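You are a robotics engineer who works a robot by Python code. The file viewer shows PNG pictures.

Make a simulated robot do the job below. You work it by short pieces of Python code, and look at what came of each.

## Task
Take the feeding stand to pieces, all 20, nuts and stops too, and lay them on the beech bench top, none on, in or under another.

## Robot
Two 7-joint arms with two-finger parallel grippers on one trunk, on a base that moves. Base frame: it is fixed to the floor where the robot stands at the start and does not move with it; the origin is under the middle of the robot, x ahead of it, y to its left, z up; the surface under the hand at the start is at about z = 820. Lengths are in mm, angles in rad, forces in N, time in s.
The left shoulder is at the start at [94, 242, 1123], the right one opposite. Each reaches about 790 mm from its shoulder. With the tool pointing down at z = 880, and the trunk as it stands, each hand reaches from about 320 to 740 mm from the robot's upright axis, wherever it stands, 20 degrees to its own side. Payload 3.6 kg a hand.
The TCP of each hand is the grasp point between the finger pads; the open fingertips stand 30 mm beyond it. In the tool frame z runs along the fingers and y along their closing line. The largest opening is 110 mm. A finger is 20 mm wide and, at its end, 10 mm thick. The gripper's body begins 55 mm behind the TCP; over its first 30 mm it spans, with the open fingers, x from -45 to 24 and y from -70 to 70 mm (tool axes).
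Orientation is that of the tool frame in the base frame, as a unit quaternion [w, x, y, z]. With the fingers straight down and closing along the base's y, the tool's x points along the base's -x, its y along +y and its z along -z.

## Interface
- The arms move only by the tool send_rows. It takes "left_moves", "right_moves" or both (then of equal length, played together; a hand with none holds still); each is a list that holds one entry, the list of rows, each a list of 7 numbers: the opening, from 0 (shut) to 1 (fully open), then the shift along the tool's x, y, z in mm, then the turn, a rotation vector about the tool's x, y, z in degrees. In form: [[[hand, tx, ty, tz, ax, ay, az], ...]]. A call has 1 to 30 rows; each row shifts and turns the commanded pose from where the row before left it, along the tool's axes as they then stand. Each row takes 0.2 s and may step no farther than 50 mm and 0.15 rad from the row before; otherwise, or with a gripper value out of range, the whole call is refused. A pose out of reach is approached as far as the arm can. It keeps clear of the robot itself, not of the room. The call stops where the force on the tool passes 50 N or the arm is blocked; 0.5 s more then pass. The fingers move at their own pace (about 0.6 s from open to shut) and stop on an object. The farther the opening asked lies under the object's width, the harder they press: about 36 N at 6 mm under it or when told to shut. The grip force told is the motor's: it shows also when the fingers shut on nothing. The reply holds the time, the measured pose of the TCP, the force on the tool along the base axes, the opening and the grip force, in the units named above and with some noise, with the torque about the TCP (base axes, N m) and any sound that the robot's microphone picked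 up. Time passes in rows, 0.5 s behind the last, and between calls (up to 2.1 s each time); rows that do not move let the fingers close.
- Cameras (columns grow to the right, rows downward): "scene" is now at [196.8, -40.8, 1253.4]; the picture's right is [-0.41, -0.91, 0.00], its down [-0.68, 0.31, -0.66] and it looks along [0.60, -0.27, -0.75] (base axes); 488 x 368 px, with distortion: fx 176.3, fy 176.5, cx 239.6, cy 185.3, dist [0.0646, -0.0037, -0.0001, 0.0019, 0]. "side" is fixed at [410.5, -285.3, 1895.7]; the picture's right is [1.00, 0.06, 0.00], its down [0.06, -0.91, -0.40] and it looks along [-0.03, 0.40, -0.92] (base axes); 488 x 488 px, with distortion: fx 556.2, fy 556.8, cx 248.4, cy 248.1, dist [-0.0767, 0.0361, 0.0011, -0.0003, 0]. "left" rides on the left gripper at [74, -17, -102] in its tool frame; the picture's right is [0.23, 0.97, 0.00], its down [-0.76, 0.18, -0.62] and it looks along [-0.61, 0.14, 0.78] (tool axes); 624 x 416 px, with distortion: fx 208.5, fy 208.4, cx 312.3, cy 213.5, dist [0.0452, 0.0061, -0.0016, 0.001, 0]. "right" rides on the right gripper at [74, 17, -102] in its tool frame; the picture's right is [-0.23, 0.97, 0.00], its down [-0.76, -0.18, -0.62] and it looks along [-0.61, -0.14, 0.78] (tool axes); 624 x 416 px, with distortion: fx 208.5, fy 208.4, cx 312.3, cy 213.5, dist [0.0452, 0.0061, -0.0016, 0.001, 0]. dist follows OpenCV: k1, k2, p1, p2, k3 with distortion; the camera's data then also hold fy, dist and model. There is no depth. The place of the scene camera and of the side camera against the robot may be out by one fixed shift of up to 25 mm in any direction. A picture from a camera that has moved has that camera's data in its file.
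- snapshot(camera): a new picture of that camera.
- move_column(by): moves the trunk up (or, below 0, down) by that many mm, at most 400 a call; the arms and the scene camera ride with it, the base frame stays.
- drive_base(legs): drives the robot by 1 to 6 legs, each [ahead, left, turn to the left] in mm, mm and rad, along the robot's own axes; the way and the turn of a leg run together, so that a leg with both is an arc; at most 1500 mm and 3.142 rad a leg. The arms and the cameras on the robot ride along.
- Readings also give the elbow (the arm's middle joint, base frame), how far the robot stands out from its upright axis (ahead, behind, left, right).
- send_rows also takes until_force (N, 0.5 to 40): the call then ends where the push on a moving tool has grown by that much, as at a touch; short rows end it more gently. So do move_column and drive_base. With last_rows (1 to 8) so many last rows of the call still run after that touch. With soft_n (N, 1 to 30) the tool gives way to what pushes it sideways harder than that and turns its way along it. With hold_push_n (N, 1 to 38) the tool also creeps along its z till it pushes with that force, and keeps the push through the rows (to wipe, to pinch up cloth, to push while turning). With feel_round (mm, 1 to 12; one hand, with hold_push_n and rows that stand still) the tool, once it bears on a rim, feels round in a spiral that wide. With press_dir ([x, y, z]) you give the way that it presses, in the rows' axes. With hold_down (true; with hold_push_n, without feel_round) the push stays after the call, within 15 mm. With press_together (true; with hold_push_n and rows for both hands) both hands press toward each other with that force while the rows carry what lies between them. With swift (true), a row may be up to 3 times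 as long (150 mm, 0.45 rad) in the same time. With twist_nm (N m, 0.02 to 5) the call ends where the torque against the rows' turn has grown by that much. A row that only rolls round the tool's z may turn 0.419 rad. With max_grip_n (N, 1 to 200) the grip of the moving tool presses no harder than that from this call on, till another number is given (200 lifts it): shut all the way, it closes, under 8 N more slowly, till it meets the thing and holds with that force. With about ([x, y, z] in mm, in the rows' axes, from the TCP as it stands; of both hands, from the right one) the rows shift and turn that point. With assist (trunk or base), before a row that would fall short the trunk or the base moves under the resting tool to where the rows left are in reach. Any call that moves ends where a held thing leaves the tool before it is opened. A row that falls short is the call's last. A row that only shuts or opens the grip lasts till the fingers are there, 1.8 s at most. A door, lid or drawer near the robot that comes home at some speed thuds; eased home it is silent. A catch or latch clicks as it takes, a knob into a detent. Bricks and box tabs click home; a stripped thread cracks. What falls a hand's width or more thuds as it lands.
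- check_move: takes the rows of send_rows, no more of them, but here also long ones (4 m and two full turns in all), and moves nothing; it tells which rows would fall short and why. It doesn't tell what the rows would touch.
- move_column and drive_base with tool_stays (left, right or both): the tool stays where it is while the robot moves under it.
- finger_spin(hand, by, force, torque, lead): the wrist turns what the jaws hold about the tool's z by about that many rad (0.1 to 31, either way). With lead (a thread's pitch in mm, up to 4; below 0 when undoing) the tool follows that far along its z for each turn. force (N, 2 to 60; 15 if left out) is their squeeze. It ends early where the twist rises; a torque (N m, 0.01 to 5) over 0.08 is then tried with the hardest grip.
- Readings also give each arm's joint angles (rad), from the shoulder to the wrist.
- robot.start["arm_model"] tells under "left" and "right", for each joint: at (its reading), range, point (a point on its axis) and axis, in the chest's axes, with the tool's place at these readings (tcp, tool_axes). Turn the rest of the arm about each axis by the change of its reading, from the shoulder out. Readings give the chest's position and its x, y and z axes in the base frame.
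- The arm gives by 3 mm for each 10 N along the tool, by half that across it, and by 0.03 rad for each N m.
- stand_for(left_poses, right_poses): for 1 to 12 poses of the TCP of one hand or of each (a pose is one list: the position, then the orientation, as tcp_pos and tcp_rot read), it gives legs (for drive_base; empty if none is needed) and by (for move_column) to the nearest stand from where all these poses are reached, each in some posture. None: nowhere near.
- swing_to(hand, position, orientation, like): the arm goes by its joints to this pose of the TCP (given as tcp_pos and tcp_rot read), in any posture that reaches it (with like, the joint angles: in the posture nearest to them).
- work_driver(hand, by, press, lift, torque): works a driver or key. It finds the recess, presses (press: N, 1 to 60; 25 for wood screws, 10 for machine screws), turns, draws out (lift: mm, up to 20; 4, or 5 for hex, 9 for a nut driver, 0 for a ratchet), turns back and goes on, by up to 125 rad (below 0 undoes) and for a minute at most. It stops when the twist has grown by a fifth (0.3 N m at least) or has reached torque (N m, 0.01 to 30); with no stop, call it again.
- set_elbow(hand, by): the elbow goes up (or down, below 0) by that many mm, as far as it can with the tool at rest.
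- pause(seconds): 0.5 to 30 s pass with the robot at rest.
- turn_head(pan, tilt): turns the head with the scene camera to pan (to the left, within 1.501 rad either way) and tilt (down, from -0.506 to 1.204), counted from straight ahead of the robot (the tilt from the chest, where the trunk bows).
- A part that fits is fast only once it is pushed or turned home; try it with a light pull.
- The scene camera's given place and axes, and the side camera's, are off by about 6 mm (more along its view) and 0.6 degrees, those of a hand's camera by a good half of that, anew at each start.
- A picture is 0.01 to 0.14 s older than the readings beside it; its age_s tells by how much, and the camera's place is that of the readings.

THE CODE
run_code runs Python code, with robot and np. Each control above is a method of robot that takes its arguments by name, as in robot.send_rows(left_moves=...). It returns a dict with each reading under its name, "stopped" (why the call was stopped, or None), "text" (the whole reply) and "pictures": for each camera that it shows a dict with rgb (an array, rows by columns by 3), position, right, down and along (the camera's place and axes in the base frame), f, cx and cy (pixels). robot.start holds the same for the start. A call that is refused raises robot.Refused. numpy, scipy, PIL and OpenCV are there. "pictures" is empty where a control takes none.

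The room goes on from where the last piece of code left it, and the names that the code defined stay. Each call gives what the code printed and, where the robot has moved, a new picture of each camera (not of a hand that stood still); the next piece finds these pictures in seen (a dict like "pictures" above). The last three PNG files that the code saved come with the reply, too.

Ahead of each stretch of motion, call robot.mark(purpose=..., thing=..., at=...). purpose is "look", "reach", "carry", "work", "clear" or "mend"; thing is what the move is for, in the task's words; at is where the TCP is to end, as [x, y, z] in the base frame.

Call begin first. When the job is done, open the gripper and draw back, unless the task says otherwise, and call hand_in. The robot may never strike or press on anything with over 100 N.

Request:
begin()

```text
The code runs in /workdir/runs/start0.
time_s: 0.0
left_tcp_pos: [538.9, 221.4, 1151.9]
left_tcp_rot: [0.0, 0.001, 1.0, 0.0]
left_contact_force: [1.5, 0.3, -0.8]
left_wrist_torque: [-0.04, -0.02, -0.02]
left_opening: 110.1
left_grip_force: 0.1
left_joint angles: [2.346, 0.625, -1.74, 1.405, 2.822, -2.276, 1.618]
left_elbow: [325.7, 399.8, 1263.4]
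right_tcp_pos: [318.9, -138.5, 1226.5]
right_tcp_rot: [-0.001, 0.0, 1.0, 0.0]
right_contact_force: [0.0, -0.6, 0.4]
right_wrist_torque: [-0.01, -0.03, -0.01]
right_opening: 110.1
right_grip_force: 0.1
right_joint angles: [2.512, 0.639, -1.347, 1.957, -1.655, 2.414, -2.532]
right_elbow: [290.1, -406.9, 1306.8]
trunk travel left (down, up): [-240.0, 523.0]
robot x, y, heading: [0.5, 1.3, 0.002]
stands out: [591.0, 270.0, 472.0, 471.0]
chest position: [75.1, -0.3, 1125.7]
chest axes: [[0.9783, 0.0, -0.2072], [0.0, 1.0, 0.0], [0.2072, 0.0, 0.9783]]
head pan, tilt: [-0.426, 0.845]
at 0 s; pictures: scene, right, left, side
```

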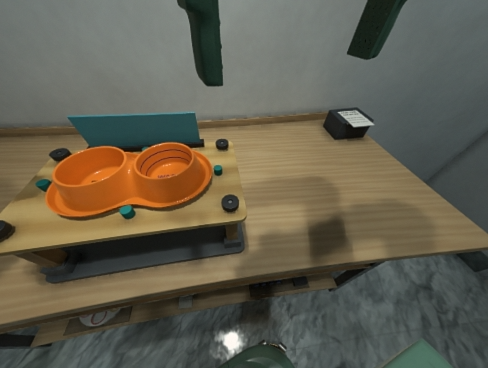

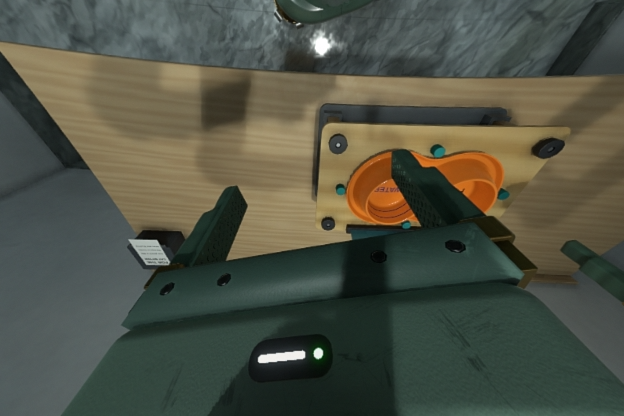

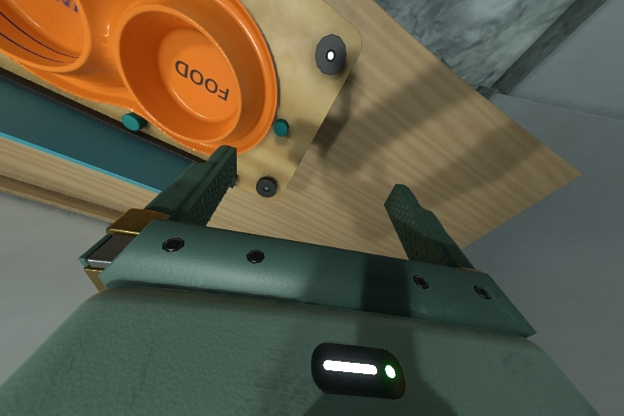

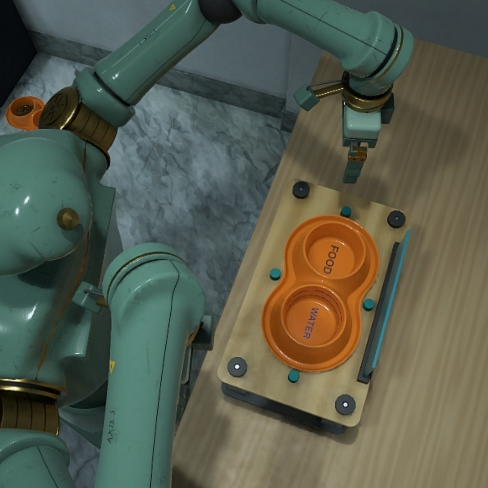

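```python
from PIL import Image
import cv2, json
print(robot.start.keys())
print(robot.start['text'] if 'text' in robot.start else '')
for k,p in robot.start['pictures'].items():
    print(k,{kk:(vv if kk!='rgb' else vv.shape) for kk,vv in p.items()})
print(robot.start['arm_model'])
def save(p,name,box=None,s=3):
    im=Image.fromarray(np.asarray(p['rgb']).astype(np.uint8))
    if box: im=im.crop(box)
    im=im.resize((int(im.width*s),int(im.height*s)),Image.BICUBIC)
    im.save(name)
P=robot.start['pictures']
save(P['scene'],'a.png',(0,90,280,300),5)
save(P['side'],'b.png',(200,160,440,450),5)
save(P['right'],'c.png',(290,80,600,260),5)
```

```text
dict_keys(['stopped', 'text', 'time_s', 'left_tcp_pos', 'left_tcp_rot', 'left_contact_force', 'left_wrist_torque', 'left_opening', 'left_grip_force', 'left_joint angles', 'left_elbow', 'right_tcp_pos', 'right_tcp_rot', 'right_contact_force', 'right_wrist_torque', 'right_opening', 'right_grip_force', 'right_joint angles', 'right_elbow', 'trunk travel left (down, up)', 'robot x, y, heading', 'stands out', 'chest position', 'chest axes', 'head pan, tilt', 'pictures', 'arm_model'])
time_s: 0.0
left_tcp_pos: [538.9, 221.4, 1151.9]
left_tcp_rot: [0.0, 0.001, 1.0, 0.0]
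left_contact_force: [1.5, 0.3, -0.8]
left_wrist_torque: [-0.04, -0.02, -0.02]
left_opening: 110.1
left_grip_force: 0.1
left_joint angles: [2.346, 0.625, -1.74, 1.405, 2.822, -2.276, 1.618]
left_elbow: [325.7, 399.8, 1263.4]
right_tcp_pos: [318.9, -138.5, 1226.5]
right_tcp_rot: [-0.001, 0.0, 1.0, 0.0]
right_contact_force: [0.0, -0.6, 0.4]
right_wrist_torque: [-0.01, -0.03, -0.01]
right_opening: 110.1
right_grip_force: 0.1
right_joint angles: [2.512, 0.639, -1.347, 1.957, -1.655, 2.414, -2.532]
right_elbow: [290.1, -406.9, 1306.8]
trunk travel left (down, up): [-240.0, 523.0]
robot x, y, heading: [0.5, 1.3, 0.002]
stands out: [591.0, 270.0, 472.0, 471.0]
chest position: [75.1, -0.3, 1125.7]
chest axes: [[0.9783, 0.0, -0.2072], [0.0, 1.0, 0.0], [0.2072, 0.0, 0.9783]]
head pan, tilt: [-0.426, 0.845]
scene {'position': array([ 196.8,  -40.8, 1253.4]), 'right': array([-4.124e-01, -9.110e-01,  3.000e-04]), 'down': array([-0.6818,  0.3084, -0.6633]), 'along': array([ 0.6042, -0.2737, -0.7483]), 'f': 176.3, 'cx': 239.6, 'cy': 185.3, 'fy': 176.5, 'dist': array([ 0.0646, -0.0037, -0.0001,  0.0019,  0.    ]), 'model': 'radial', 'age_s': 0.052, 'rgb': (368, 488, 3)}
right {'position': array([ 245.8, -121.6, 1327.7]), 'right': array([2.259e-01, 9.742e-01, 4.000e-04]), 'down': array([ 0.7616, -0.1768,  0.6234]), 'along': array([ 0.6074, -0.1405, -0.7819]), 'f': 208.5, 'cx': 312.3, 'cy': 213.5, 'fy': 208.4, 'dist': array([ 0.0452,  0.0061, -0.0016,  0.001 ,  0.    ]), 'model': 'radial', 'age_s': 0.026, 'rgb': (416, 624, 3)}
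left {'position': array([ 465.6,  203.5, 1255.1]), 'right': array([-2.290e-01,  9.735e-01, -2.000e-04]), 'down': array([0.7615, 0.1792, 0.6229]), 'along': array([ 0.6064,  0.1425, -0.7823]), 'f': 208.5, 'cx': 312.3, 'cy': 213.5, 'fy': 208.4, 'dist': array([ 0.0452,  0.0061, -0.0016,  0.001 ,  0.    ]), 'model': 'radial', 'age_s': 0.037, 'rgb': (416, 624, 3)}
side {'position': array([ 410.5, -285.3, 1895.7]), 'right': array([0.9979, 0.0643, 0.    ]), 'down': array([ 0.0589, -0.9141, -0.4012]), 'along': array([-0.0258,  0.4004, -0.916 ]), 'f': 556.2, 'cx': 248.4, 'cy': 248.1, 'fy': 556.8, 'dist': array([-0.0767,  0.0361,  0.0011, -0.0003,  0.    ]), 'model': 'radial', 'age_s': 0.051, 'rgb': (488, 488, 3)}
{'left': {'at': [2.34502, 0.62553, -1.74062, 1.40499, 2.8215, -2.27608, 1.61775], 'range': [[-1.15192, 2.96706], [-0.40143, 2.56563], [-2.56563, 2.56563], [0.03491, 2.51327], [-2.86234, 2.86234], [-2.86234, 2.86234], [-3.00197, 3.00197]], 'point': [[19.3, 173.7, 0.2], [19.3, 241.7, 0.2], [73.5, 296.5, 53.3], [215.5, 401.0, 185.4], [286.6, 358.0, 234.7], [407.8, 222.6, 307.7], [419.2, 222.6, 253.9]], 'axis': [[0.0, -1.0, 0.0], [-0.6996, 0.0, 0.7145], [-0.5792, -0.5854, -0.5672], [0.6189, 0.137, -0.7734], [-0.6188, 0.6915, -0.3727], [-0.95, 0.04, 0.3097], [-0.2076, 0.0002, 0.9782]], 'slides': [False, False, False, False, False, False, False], 'tcp': [447.3, 222.5, 121.8], 'tool_axes': [[-0.9782, -0.0008, -0.2076], [-0.0007, 1.0, -0.0004], [0.2076, -0.0002, -0.9782]]}, 'right': {'at': [2.51101, 0.63879, -1.34757, 1.95721, -1.65422, 2.41431, -2.53212], 'range': [[-1.15192, 2.96706], [-0.40143, 2.56563], [-2.56563, 2.56563], [0.03491, 2.51327], [-2.86234, 2.86234], [-2.86234, 2.86234], [-3.00197, 3.00197]], 'point': [[19.3, -173.7, 0.2], [19.3, -241.7, 0.2], [63.6, -297.5, 60.9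], [171.6, -404.9, 220.1], [183.8, -324.9, 272.9], [178.5, -138.9, 333.9], [189.9, -138.8, 280.0]], 'axis': [[0.0, -1.0, 0.0], [0.808, 0.0, -0.5891], [0.473, -0.5962, 0.6487], [-0.8657, -0.1777, 0.4679], [-0.0266, 0.9499, 0.3114], [-0.3821, 0.7098, -0.5917], [0.2067, 0.0003, -0.9784]], 'slides': [False, False, False, False, False, False, False], 'tcp': [217.8, -138.8, 148.0], 'tool_axes': [[-0.9784, -0.0007, -0.2068], [-0.0007, 1.0, 0.0002], [0.2067, 0.0003, -0.9784]]}}
at 0 s; pictures: a.png, b.png, c.png
```

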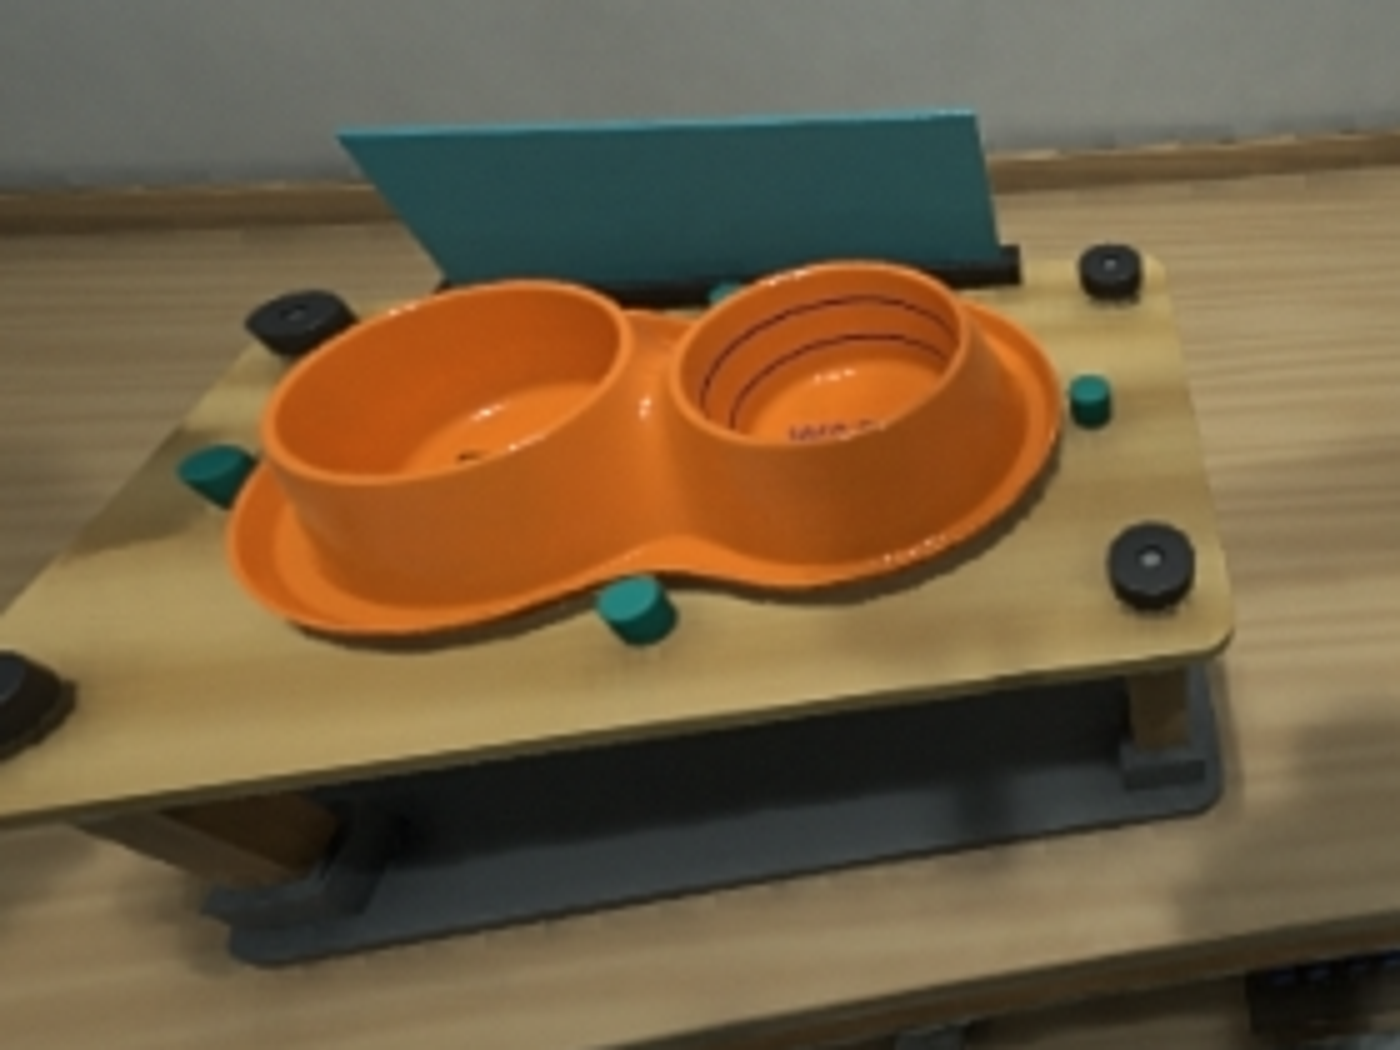

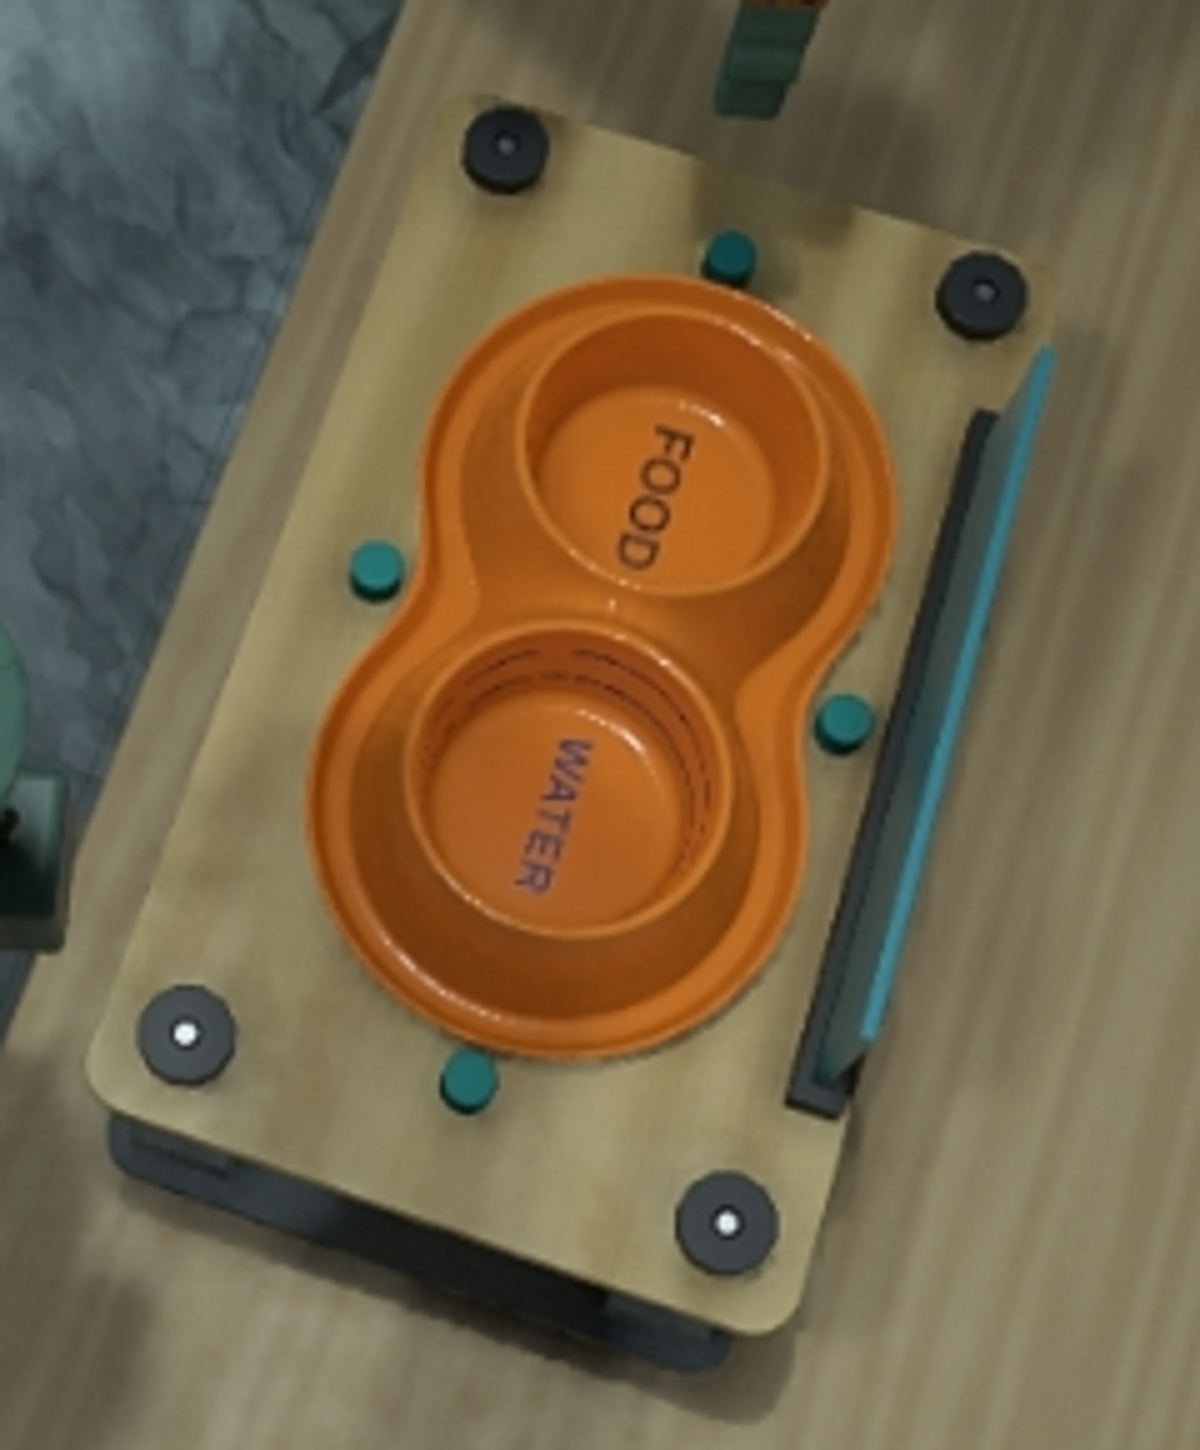

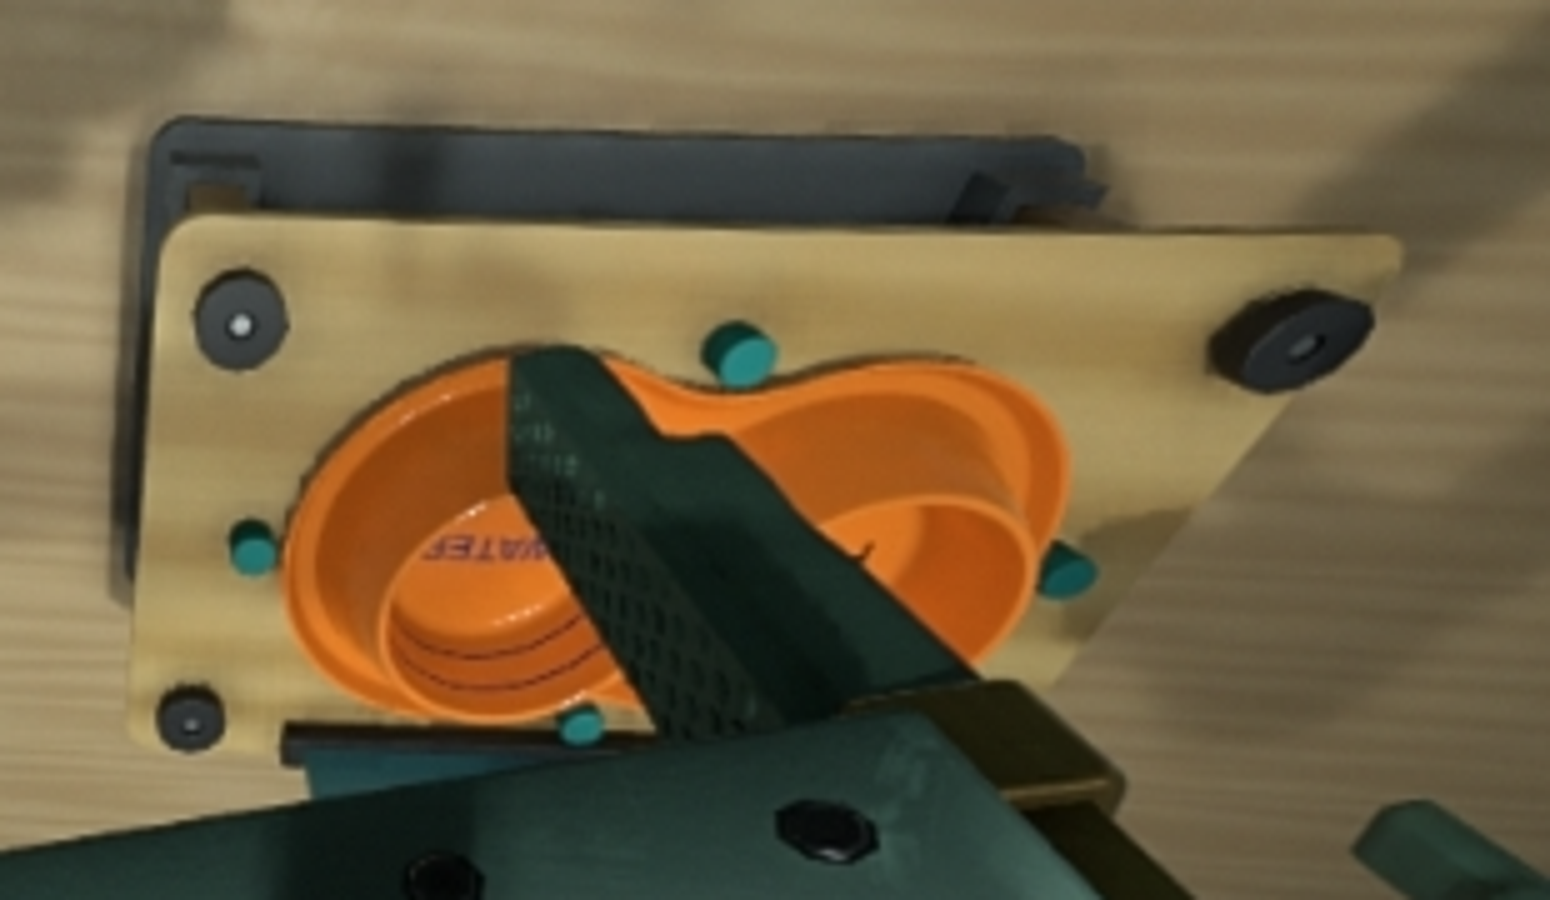

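```python
from scipy.spatial.transform import Rotation as Rot
from scipy.optimize import least_squares
np.set_printoptions(precision=1,suppress=True,linewidth=150)
def K(p): return np.array([[p['f'],0,p['cx']],[0,p.get('fy',p['f']),p['cy']],[0,0,1.]])
def Rc(p): return np.array([p['right'],p['down'],p['along']],float)
def ray(p,u,v):
    x=cv2.undistortPointsIter(np.array([[[u,v]]],float),K(p),np.array(p['dist'],float),None,None,(3,100,1e-9))[0,0]
    d=Rc(p).T@np.array([x[0],x[1],1.]); return np.array(p['position'],float),d/np.linalg.norm(d)
def onz(p,u,v,z):
    o,d=ray(p,u,v); return o+d*(z-o[2])/d[2]
def proj(p,X):
    X=np.atleast_2d(np.array(X,float)); Xc=(X-np.array(p['position']))@Rc(p).T
    uv,_=cv2.projectPoints(Xc,np.zeros(3),np.zeros(3),K(p),np.array(p['dist'],float)); return uv[:,0,:]
def tri(obs):
    A=np.zeros((3,3));b=np.zeros(3);rs=[]
    for p,u,v in obs:
        o,d=ray(p,u,v);M=np.eye(3)-np.outer(d,d);A+=M;b+=M@o;rs.append((o,d))
    X=np.linalg.solve(A,b)
    return X,[round(float(np.linalg.norm(np.cross(X-o,d))),1) for o,d in rs]
def zc(x,y,box,s): return (box[0]+(x+.5)/s-.5, box[1]+(y+.5)/s-.5)
sc=lambda x,y:(P['scene'],)+zc(x,y,(0,90),5)
sd=lambda x,y:(P['side'],)+zc(x,y,(200,160),5)
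rt=lambda x,y:(P['right'],)+zc(x,y,(290,80),5)
lf=lambda x,y:(P['left'],x,y)
feat={'nutFR':[sc(1151,560),sd(185,1033),rt(240,324)],
'nutBR':[sc(1110,264),sd(727,1222),rt(190,723)],
'nutFL':[sd(506,145),rt(1303,345),lf(330.5,55.5)],
'nutBL':[sc(296,314),sd(985,291),lf(266,187.5)],
'stopF':[sc(629,596),sd(376,565),rt(747,358)],
'stopR':[sc(1091,387),sd(468,1080),rt(252,555)],
'stopL':[sc(212,462),sd(731,253),rt(1071,578),lf(281,128.5)],
'stopB':[sd(845,718),rt(581,727),lf(130.5,122.5)]}
for k,o in feat.items(): print(k,*tri(o))
save(P['scene'],'a.png',(310,95,390,150),14)
save(P['right'],'b.png',(115,220,195,280),14)
save(P['left'],'c.png',(0,0,400,250),4)
```

```text
nutFR [ 378.3 -104.7  992.3] [1.2, 4.1, 5.3]
nutBR [ 553.  -153.7  990.4] [4.0, 4.7, 7.6]
nutFL [473.1 228.  984.7] [11.4, 7.6, 4.6]
nutBL [ 640.8  178.3 1002.8] [1.9, 7.9, 9.1]
stopF [433.5  61.  991.6] [6.6, 5.0, 11.2]
stopR [ 469.3 -114.3  994.3] [2.9, 4.4, 6.7]
stopL [552.8 186.9 995.9] [8.3, 8.2, 13.0, 4.2]
stopB [592.2  13.7 987.2] [9.4, 6.6, 3.7]
at 0 s; pictures: a.png, b.png, c.png
```

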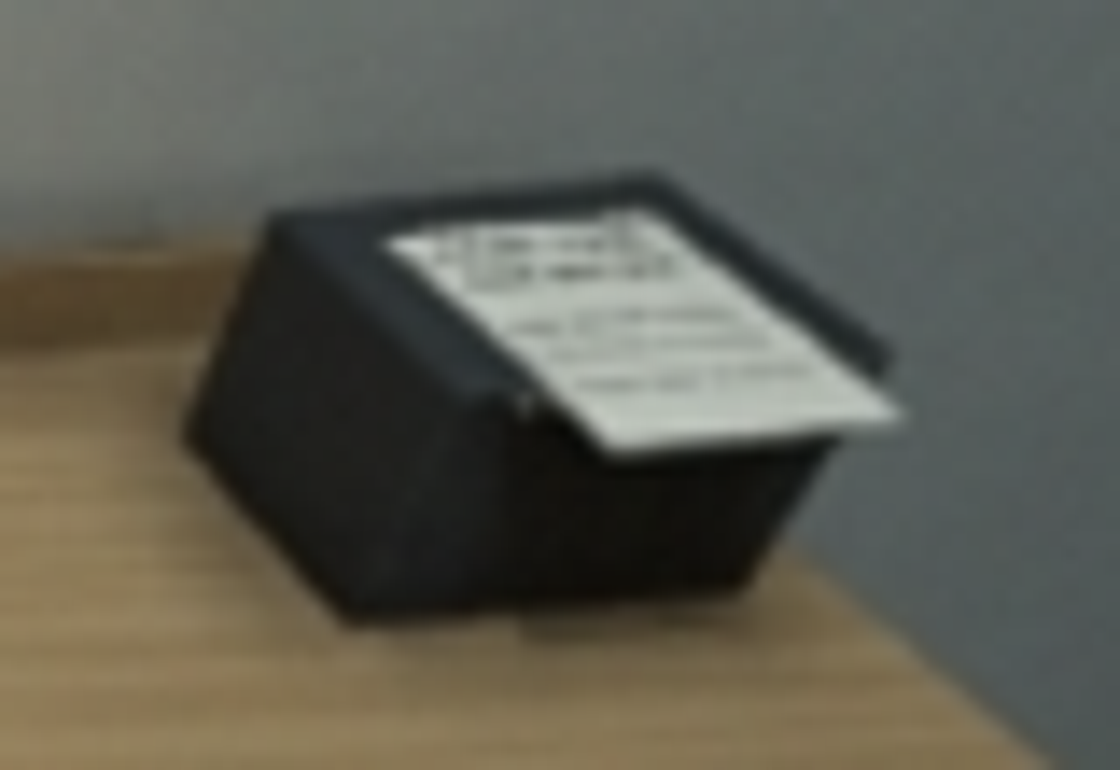

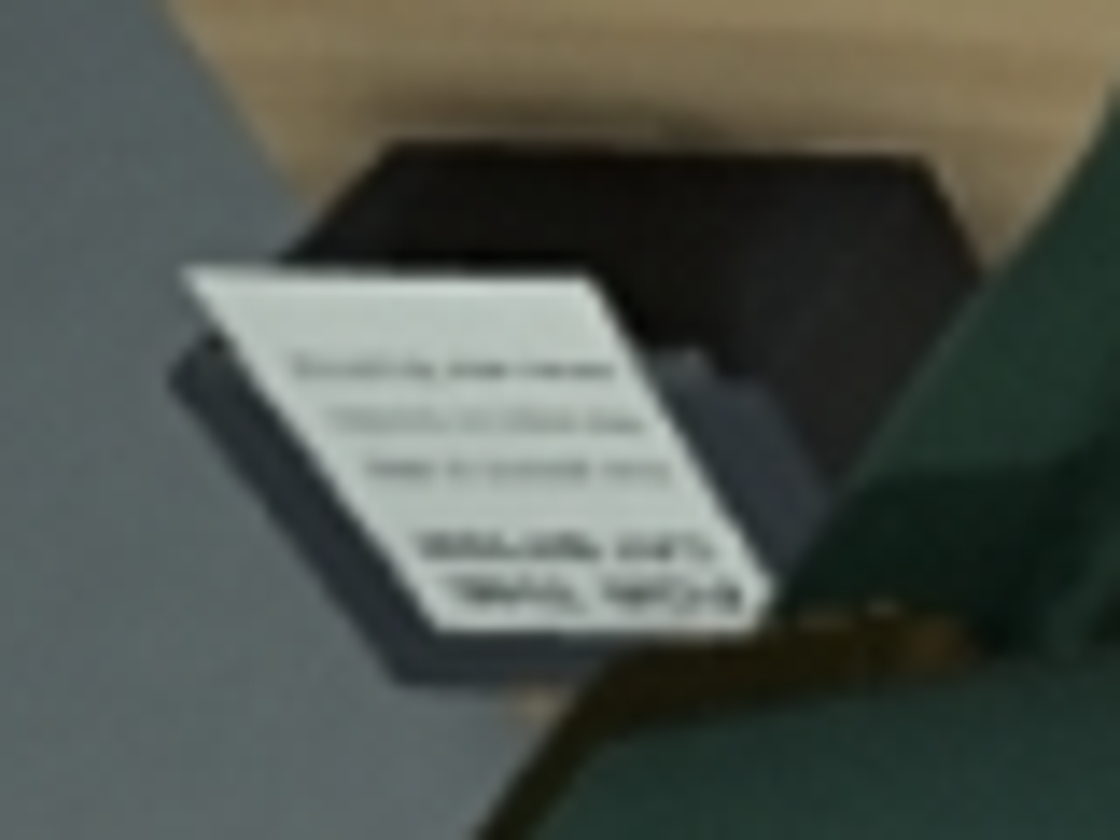

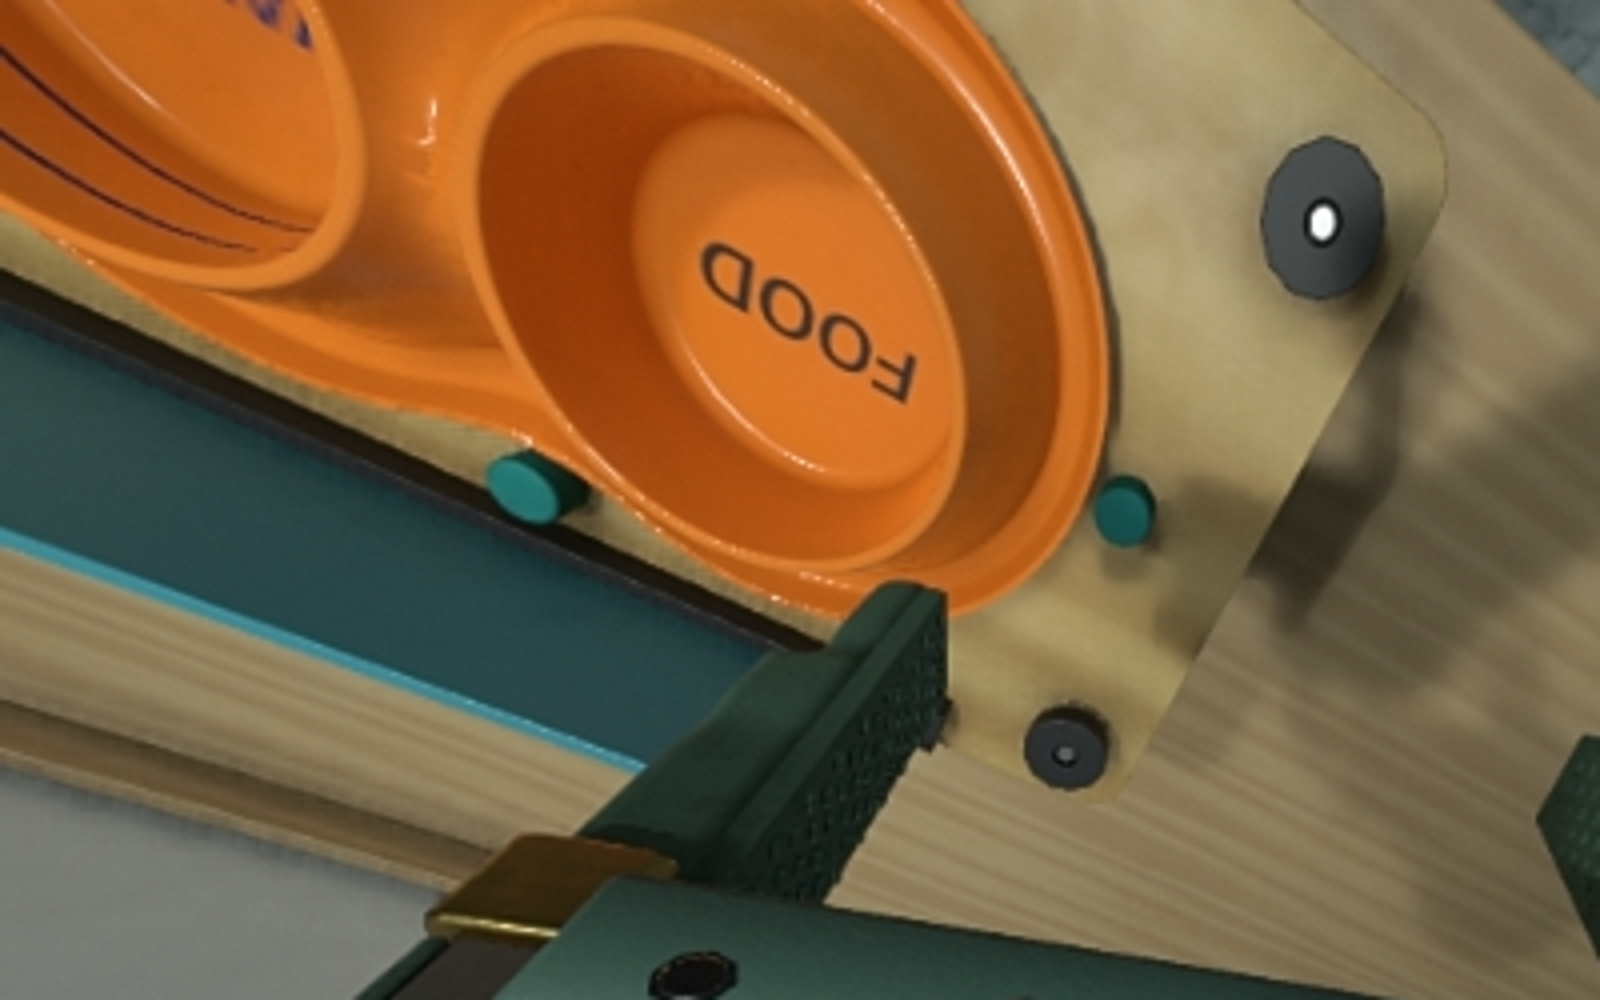

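```python
import time
def snap(cam,n=1):
    acc=None
    for i in range(n):
        r=robot.snapshot(camera=cam); p=dict(r['pictures'][cam])
        a=np.asarray(p['rgb']).astype(float); acc=a if acc is None else acc+a
    p['rgb']=np.clip(acc/n,0,255); p['cam']=cam; p['r']={k:v for k,v in r.items() if k!='pictures'}
    return p
t=time.time()
S0={c:snap(c,6) for c in ['scene','side','left','right']}
print(time.time()-t, S0['scene']['r'])
def saveg(p,name,box=None,s=3,g=1.0):
    a=np.asarray(p['rgb']).astype(float)/255
    if box: a=a[box[1]:box[3],box[0]:box[2]]
    a=cv2.resize(a,None,fx=s,fy=s,interpolation=cv2.INTER_CUBIC)
    Image.fromarray((np.clip(a,0,1)**g*255).astype(np.uint8)).save(name)
saveg(S0['scene'],'a.png',(0,200,260,300),6,0.5)
saveg(S0['side'],'b.png',(280,80,420,240),8,0.7)
saveg(S0['scene'],'c.png',(160,0,420,100),6,0.6)
```

```text
6.21580171585083 {'stopped': None, 'text': 'taken', 'taken': ''}
at 0 s; pictures: a.png, b.png, c.png
```

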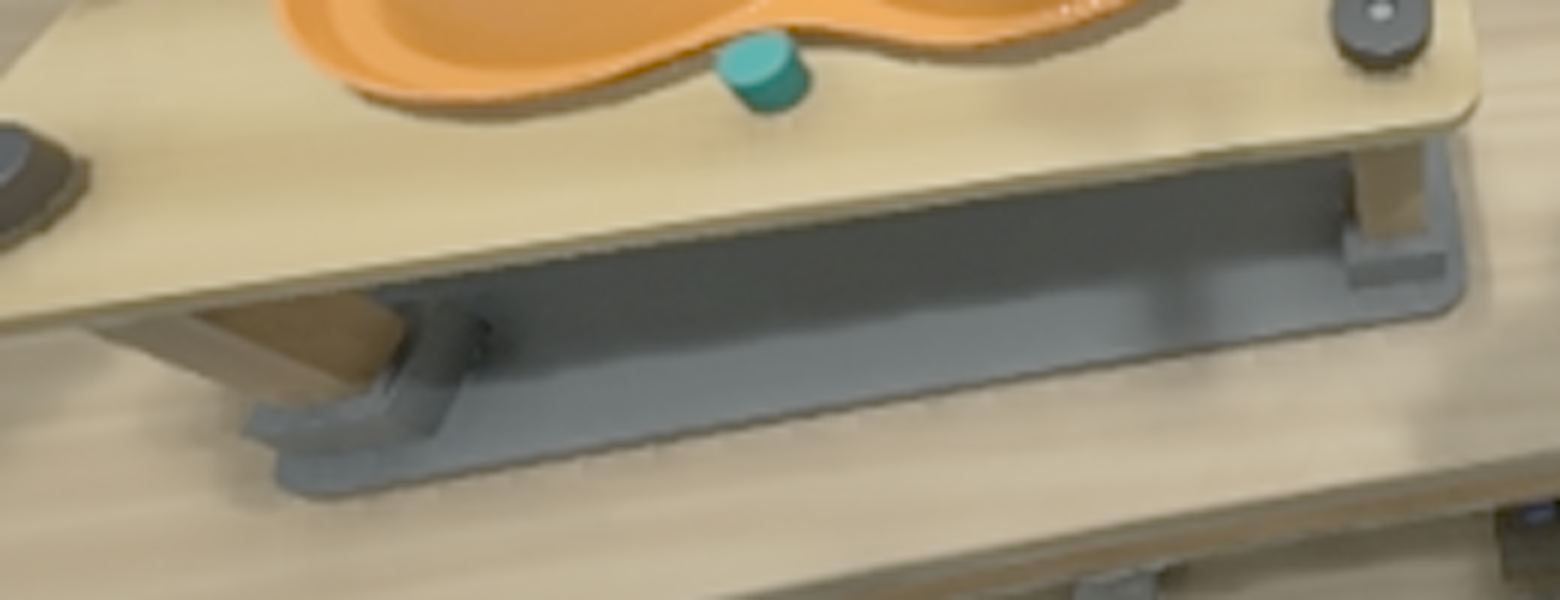

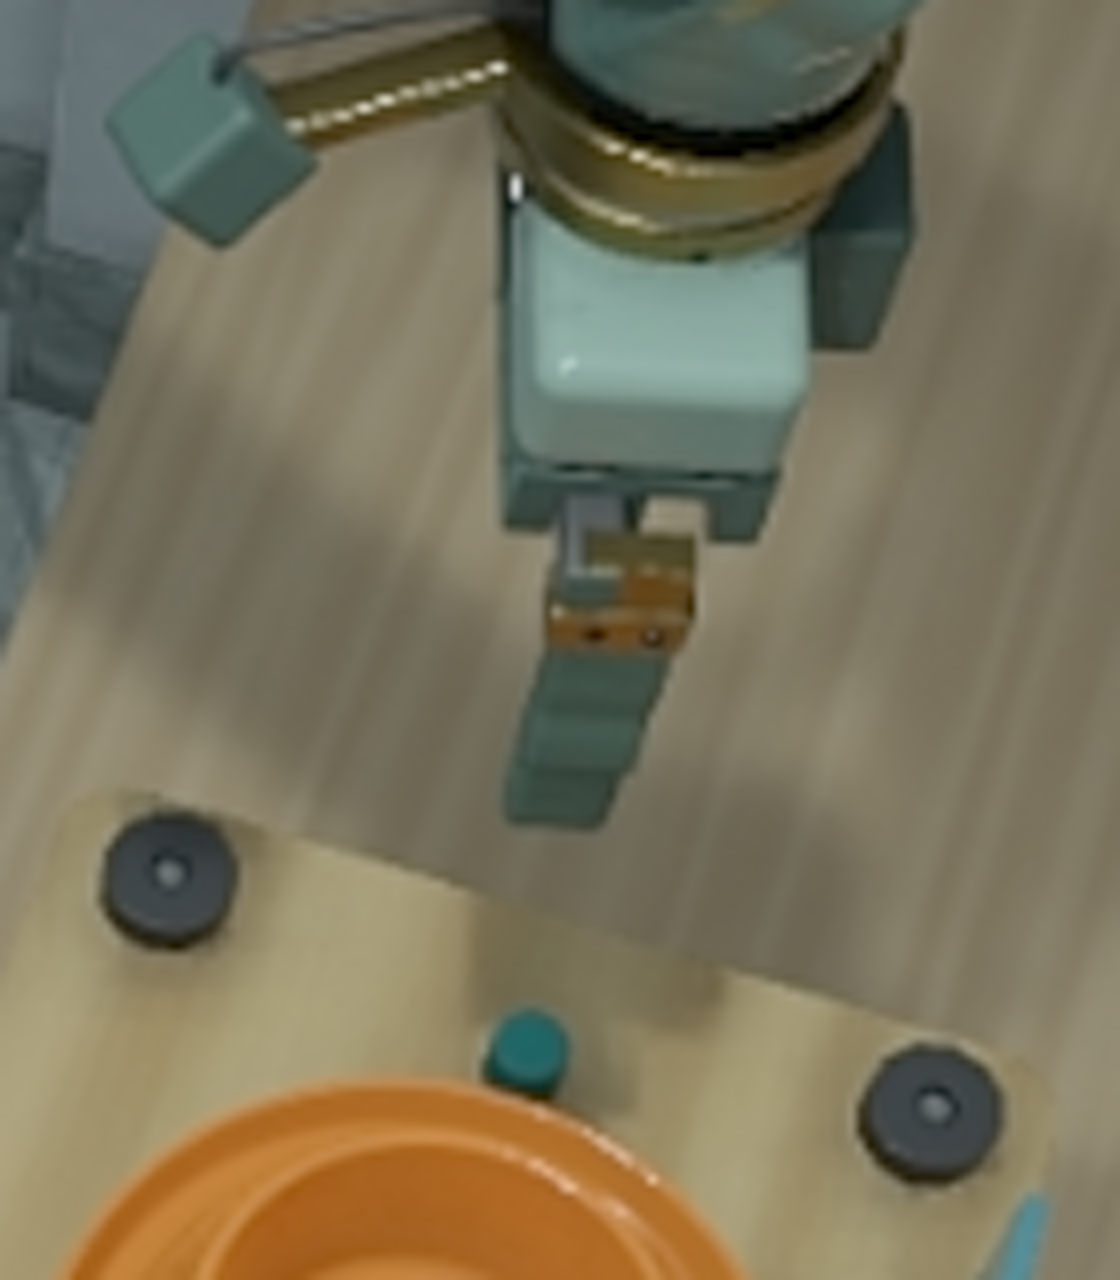

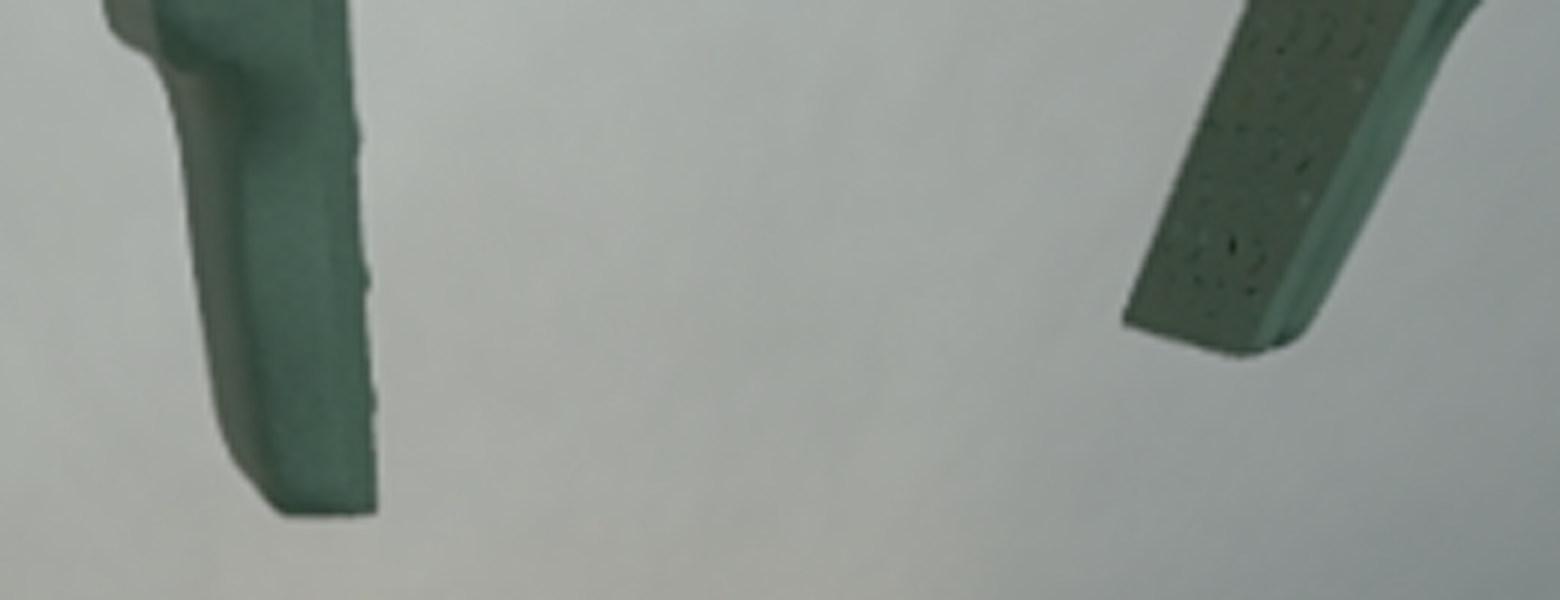

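```python
def q2R(q): return Rot.from_quat([q[1],q[2],q[3],q[0]]).as_matrix()
def R2q(R):
    q=Rot.from_matrix(R).as_quat(); return [float(q[3]),float(q[0]),float(q[1]),float(q[2])]
ST=dict(robot.start)
def pose(h,r=None):
    r=r or ST
    return np.array(r[h+'_tcp_pos'],float),q2R(r[h+'_tcp_rot'])
def tips(h,r=None):
    r=r or ST
    p,R=pose(h,r);w=r[h+'_opening']/2
    return np.array([p+R@np.array([x,y,30]) for y in(-w,w) for x in (-10,10)])
def view(p,name,box=None,s=3,g=0.8,pts=None,lines=None,grid=False):
    a=np.asarray(p['rgb']).astype(float)/255
    if box is None: box=(0,0,a.shape[1],a.shape[0])
    a=a[box[1]:box[3],box[0]:box[2]]
    a=cv2.resize(a,None,fx=s,fy=s,interpolation=cv2.INTER_CUBIC)
    a=np.ascontiguousarray((np.clip(a,0,1)**g*255).astype(np.uint8))
    f=lambda uv:(int(round((uv[0]-box[0]+.5)*s-.5)),int(round((uv[1]-box[1]+.5)*s-.5)))
    if pts is not None:
        for uv in proj(p,pts):
            if np.all(np.abs(uv)<5000): cv2.drawMarker(a,f(uv),(255,0,0),cv2.MARKER_CROSS,10,1)
    for L in (lines or []):
        L=np.array(L,float)
        D=np.concatenate([np.linspace(L[i],L[i+1],8) for i in range(len(L)-1)])
        ok=((D-p['position'])@np.array(p['along']))>20
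        uv=proj(p,D)
        for i in range(len(uv)-1):
            if ok[i] and ok[i+1] and np.all(np.abs(uv[i:i+2])<3000): cv2.line(a,f(uv[i]),f(uv[i+1]),(255,0,255),1,cv2.LINE_AA)
    if name: Image.fromarray(a).save(name)
    return a
view(S0['left'],'a.png',(190,130,450,260),6,0.6,tips('left'))
view(S0['right'],'b.png',(190,130,450,260),6,0.6,tips('right'))
print(proj(S0['left'],tips('left')),proj(S0['right'],tips('right')))
print(proj(S0['scene'],tips('right')),proj(S0['side'],tips('left')),proj(S0['right'],tips('left')))
view(S0['right'],'c.png',(520,200,624,310),10,0.6,tips('left'))
for c in S0: print(c,S0[c]['position'],S0[c]['along']*1000)
```

```text
[[234.7 176.5]
 [234.7 149.7]
 [378.2 205.4]
 [390.  183.8]] [[246.4 206. ]
 [234.6 184.2]
 [392.  177.4]
 [392.4 150.3]]
[[334.5  74. ]
 [352.5  81.2]
 [218.8  97.8]
 [228.9 109.4]] [[352.8 189.1]
 [340.4 188.4]
 [352.  132.2]
 [340.1 131.5]] [[569.  250.9]
 [577.2 240.9]
 [692.4 239.5]
 [709.5 227.5]]
scene [ 196.8  -40.8 1253.4] [ 604.2 -273.7 -748.3]
side [ 410.5 -285.3 1895.7] [ -25.8  400.4 -916. ]
left [ 465.6  203.5 1255.1] [ 606.4  142.5 -782.3]
right [ 245.8 -121.6 1327.7] [ 607.4 -140.5 -781.9]
at 0 s; pictures: a.png, b.png, c.png
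```

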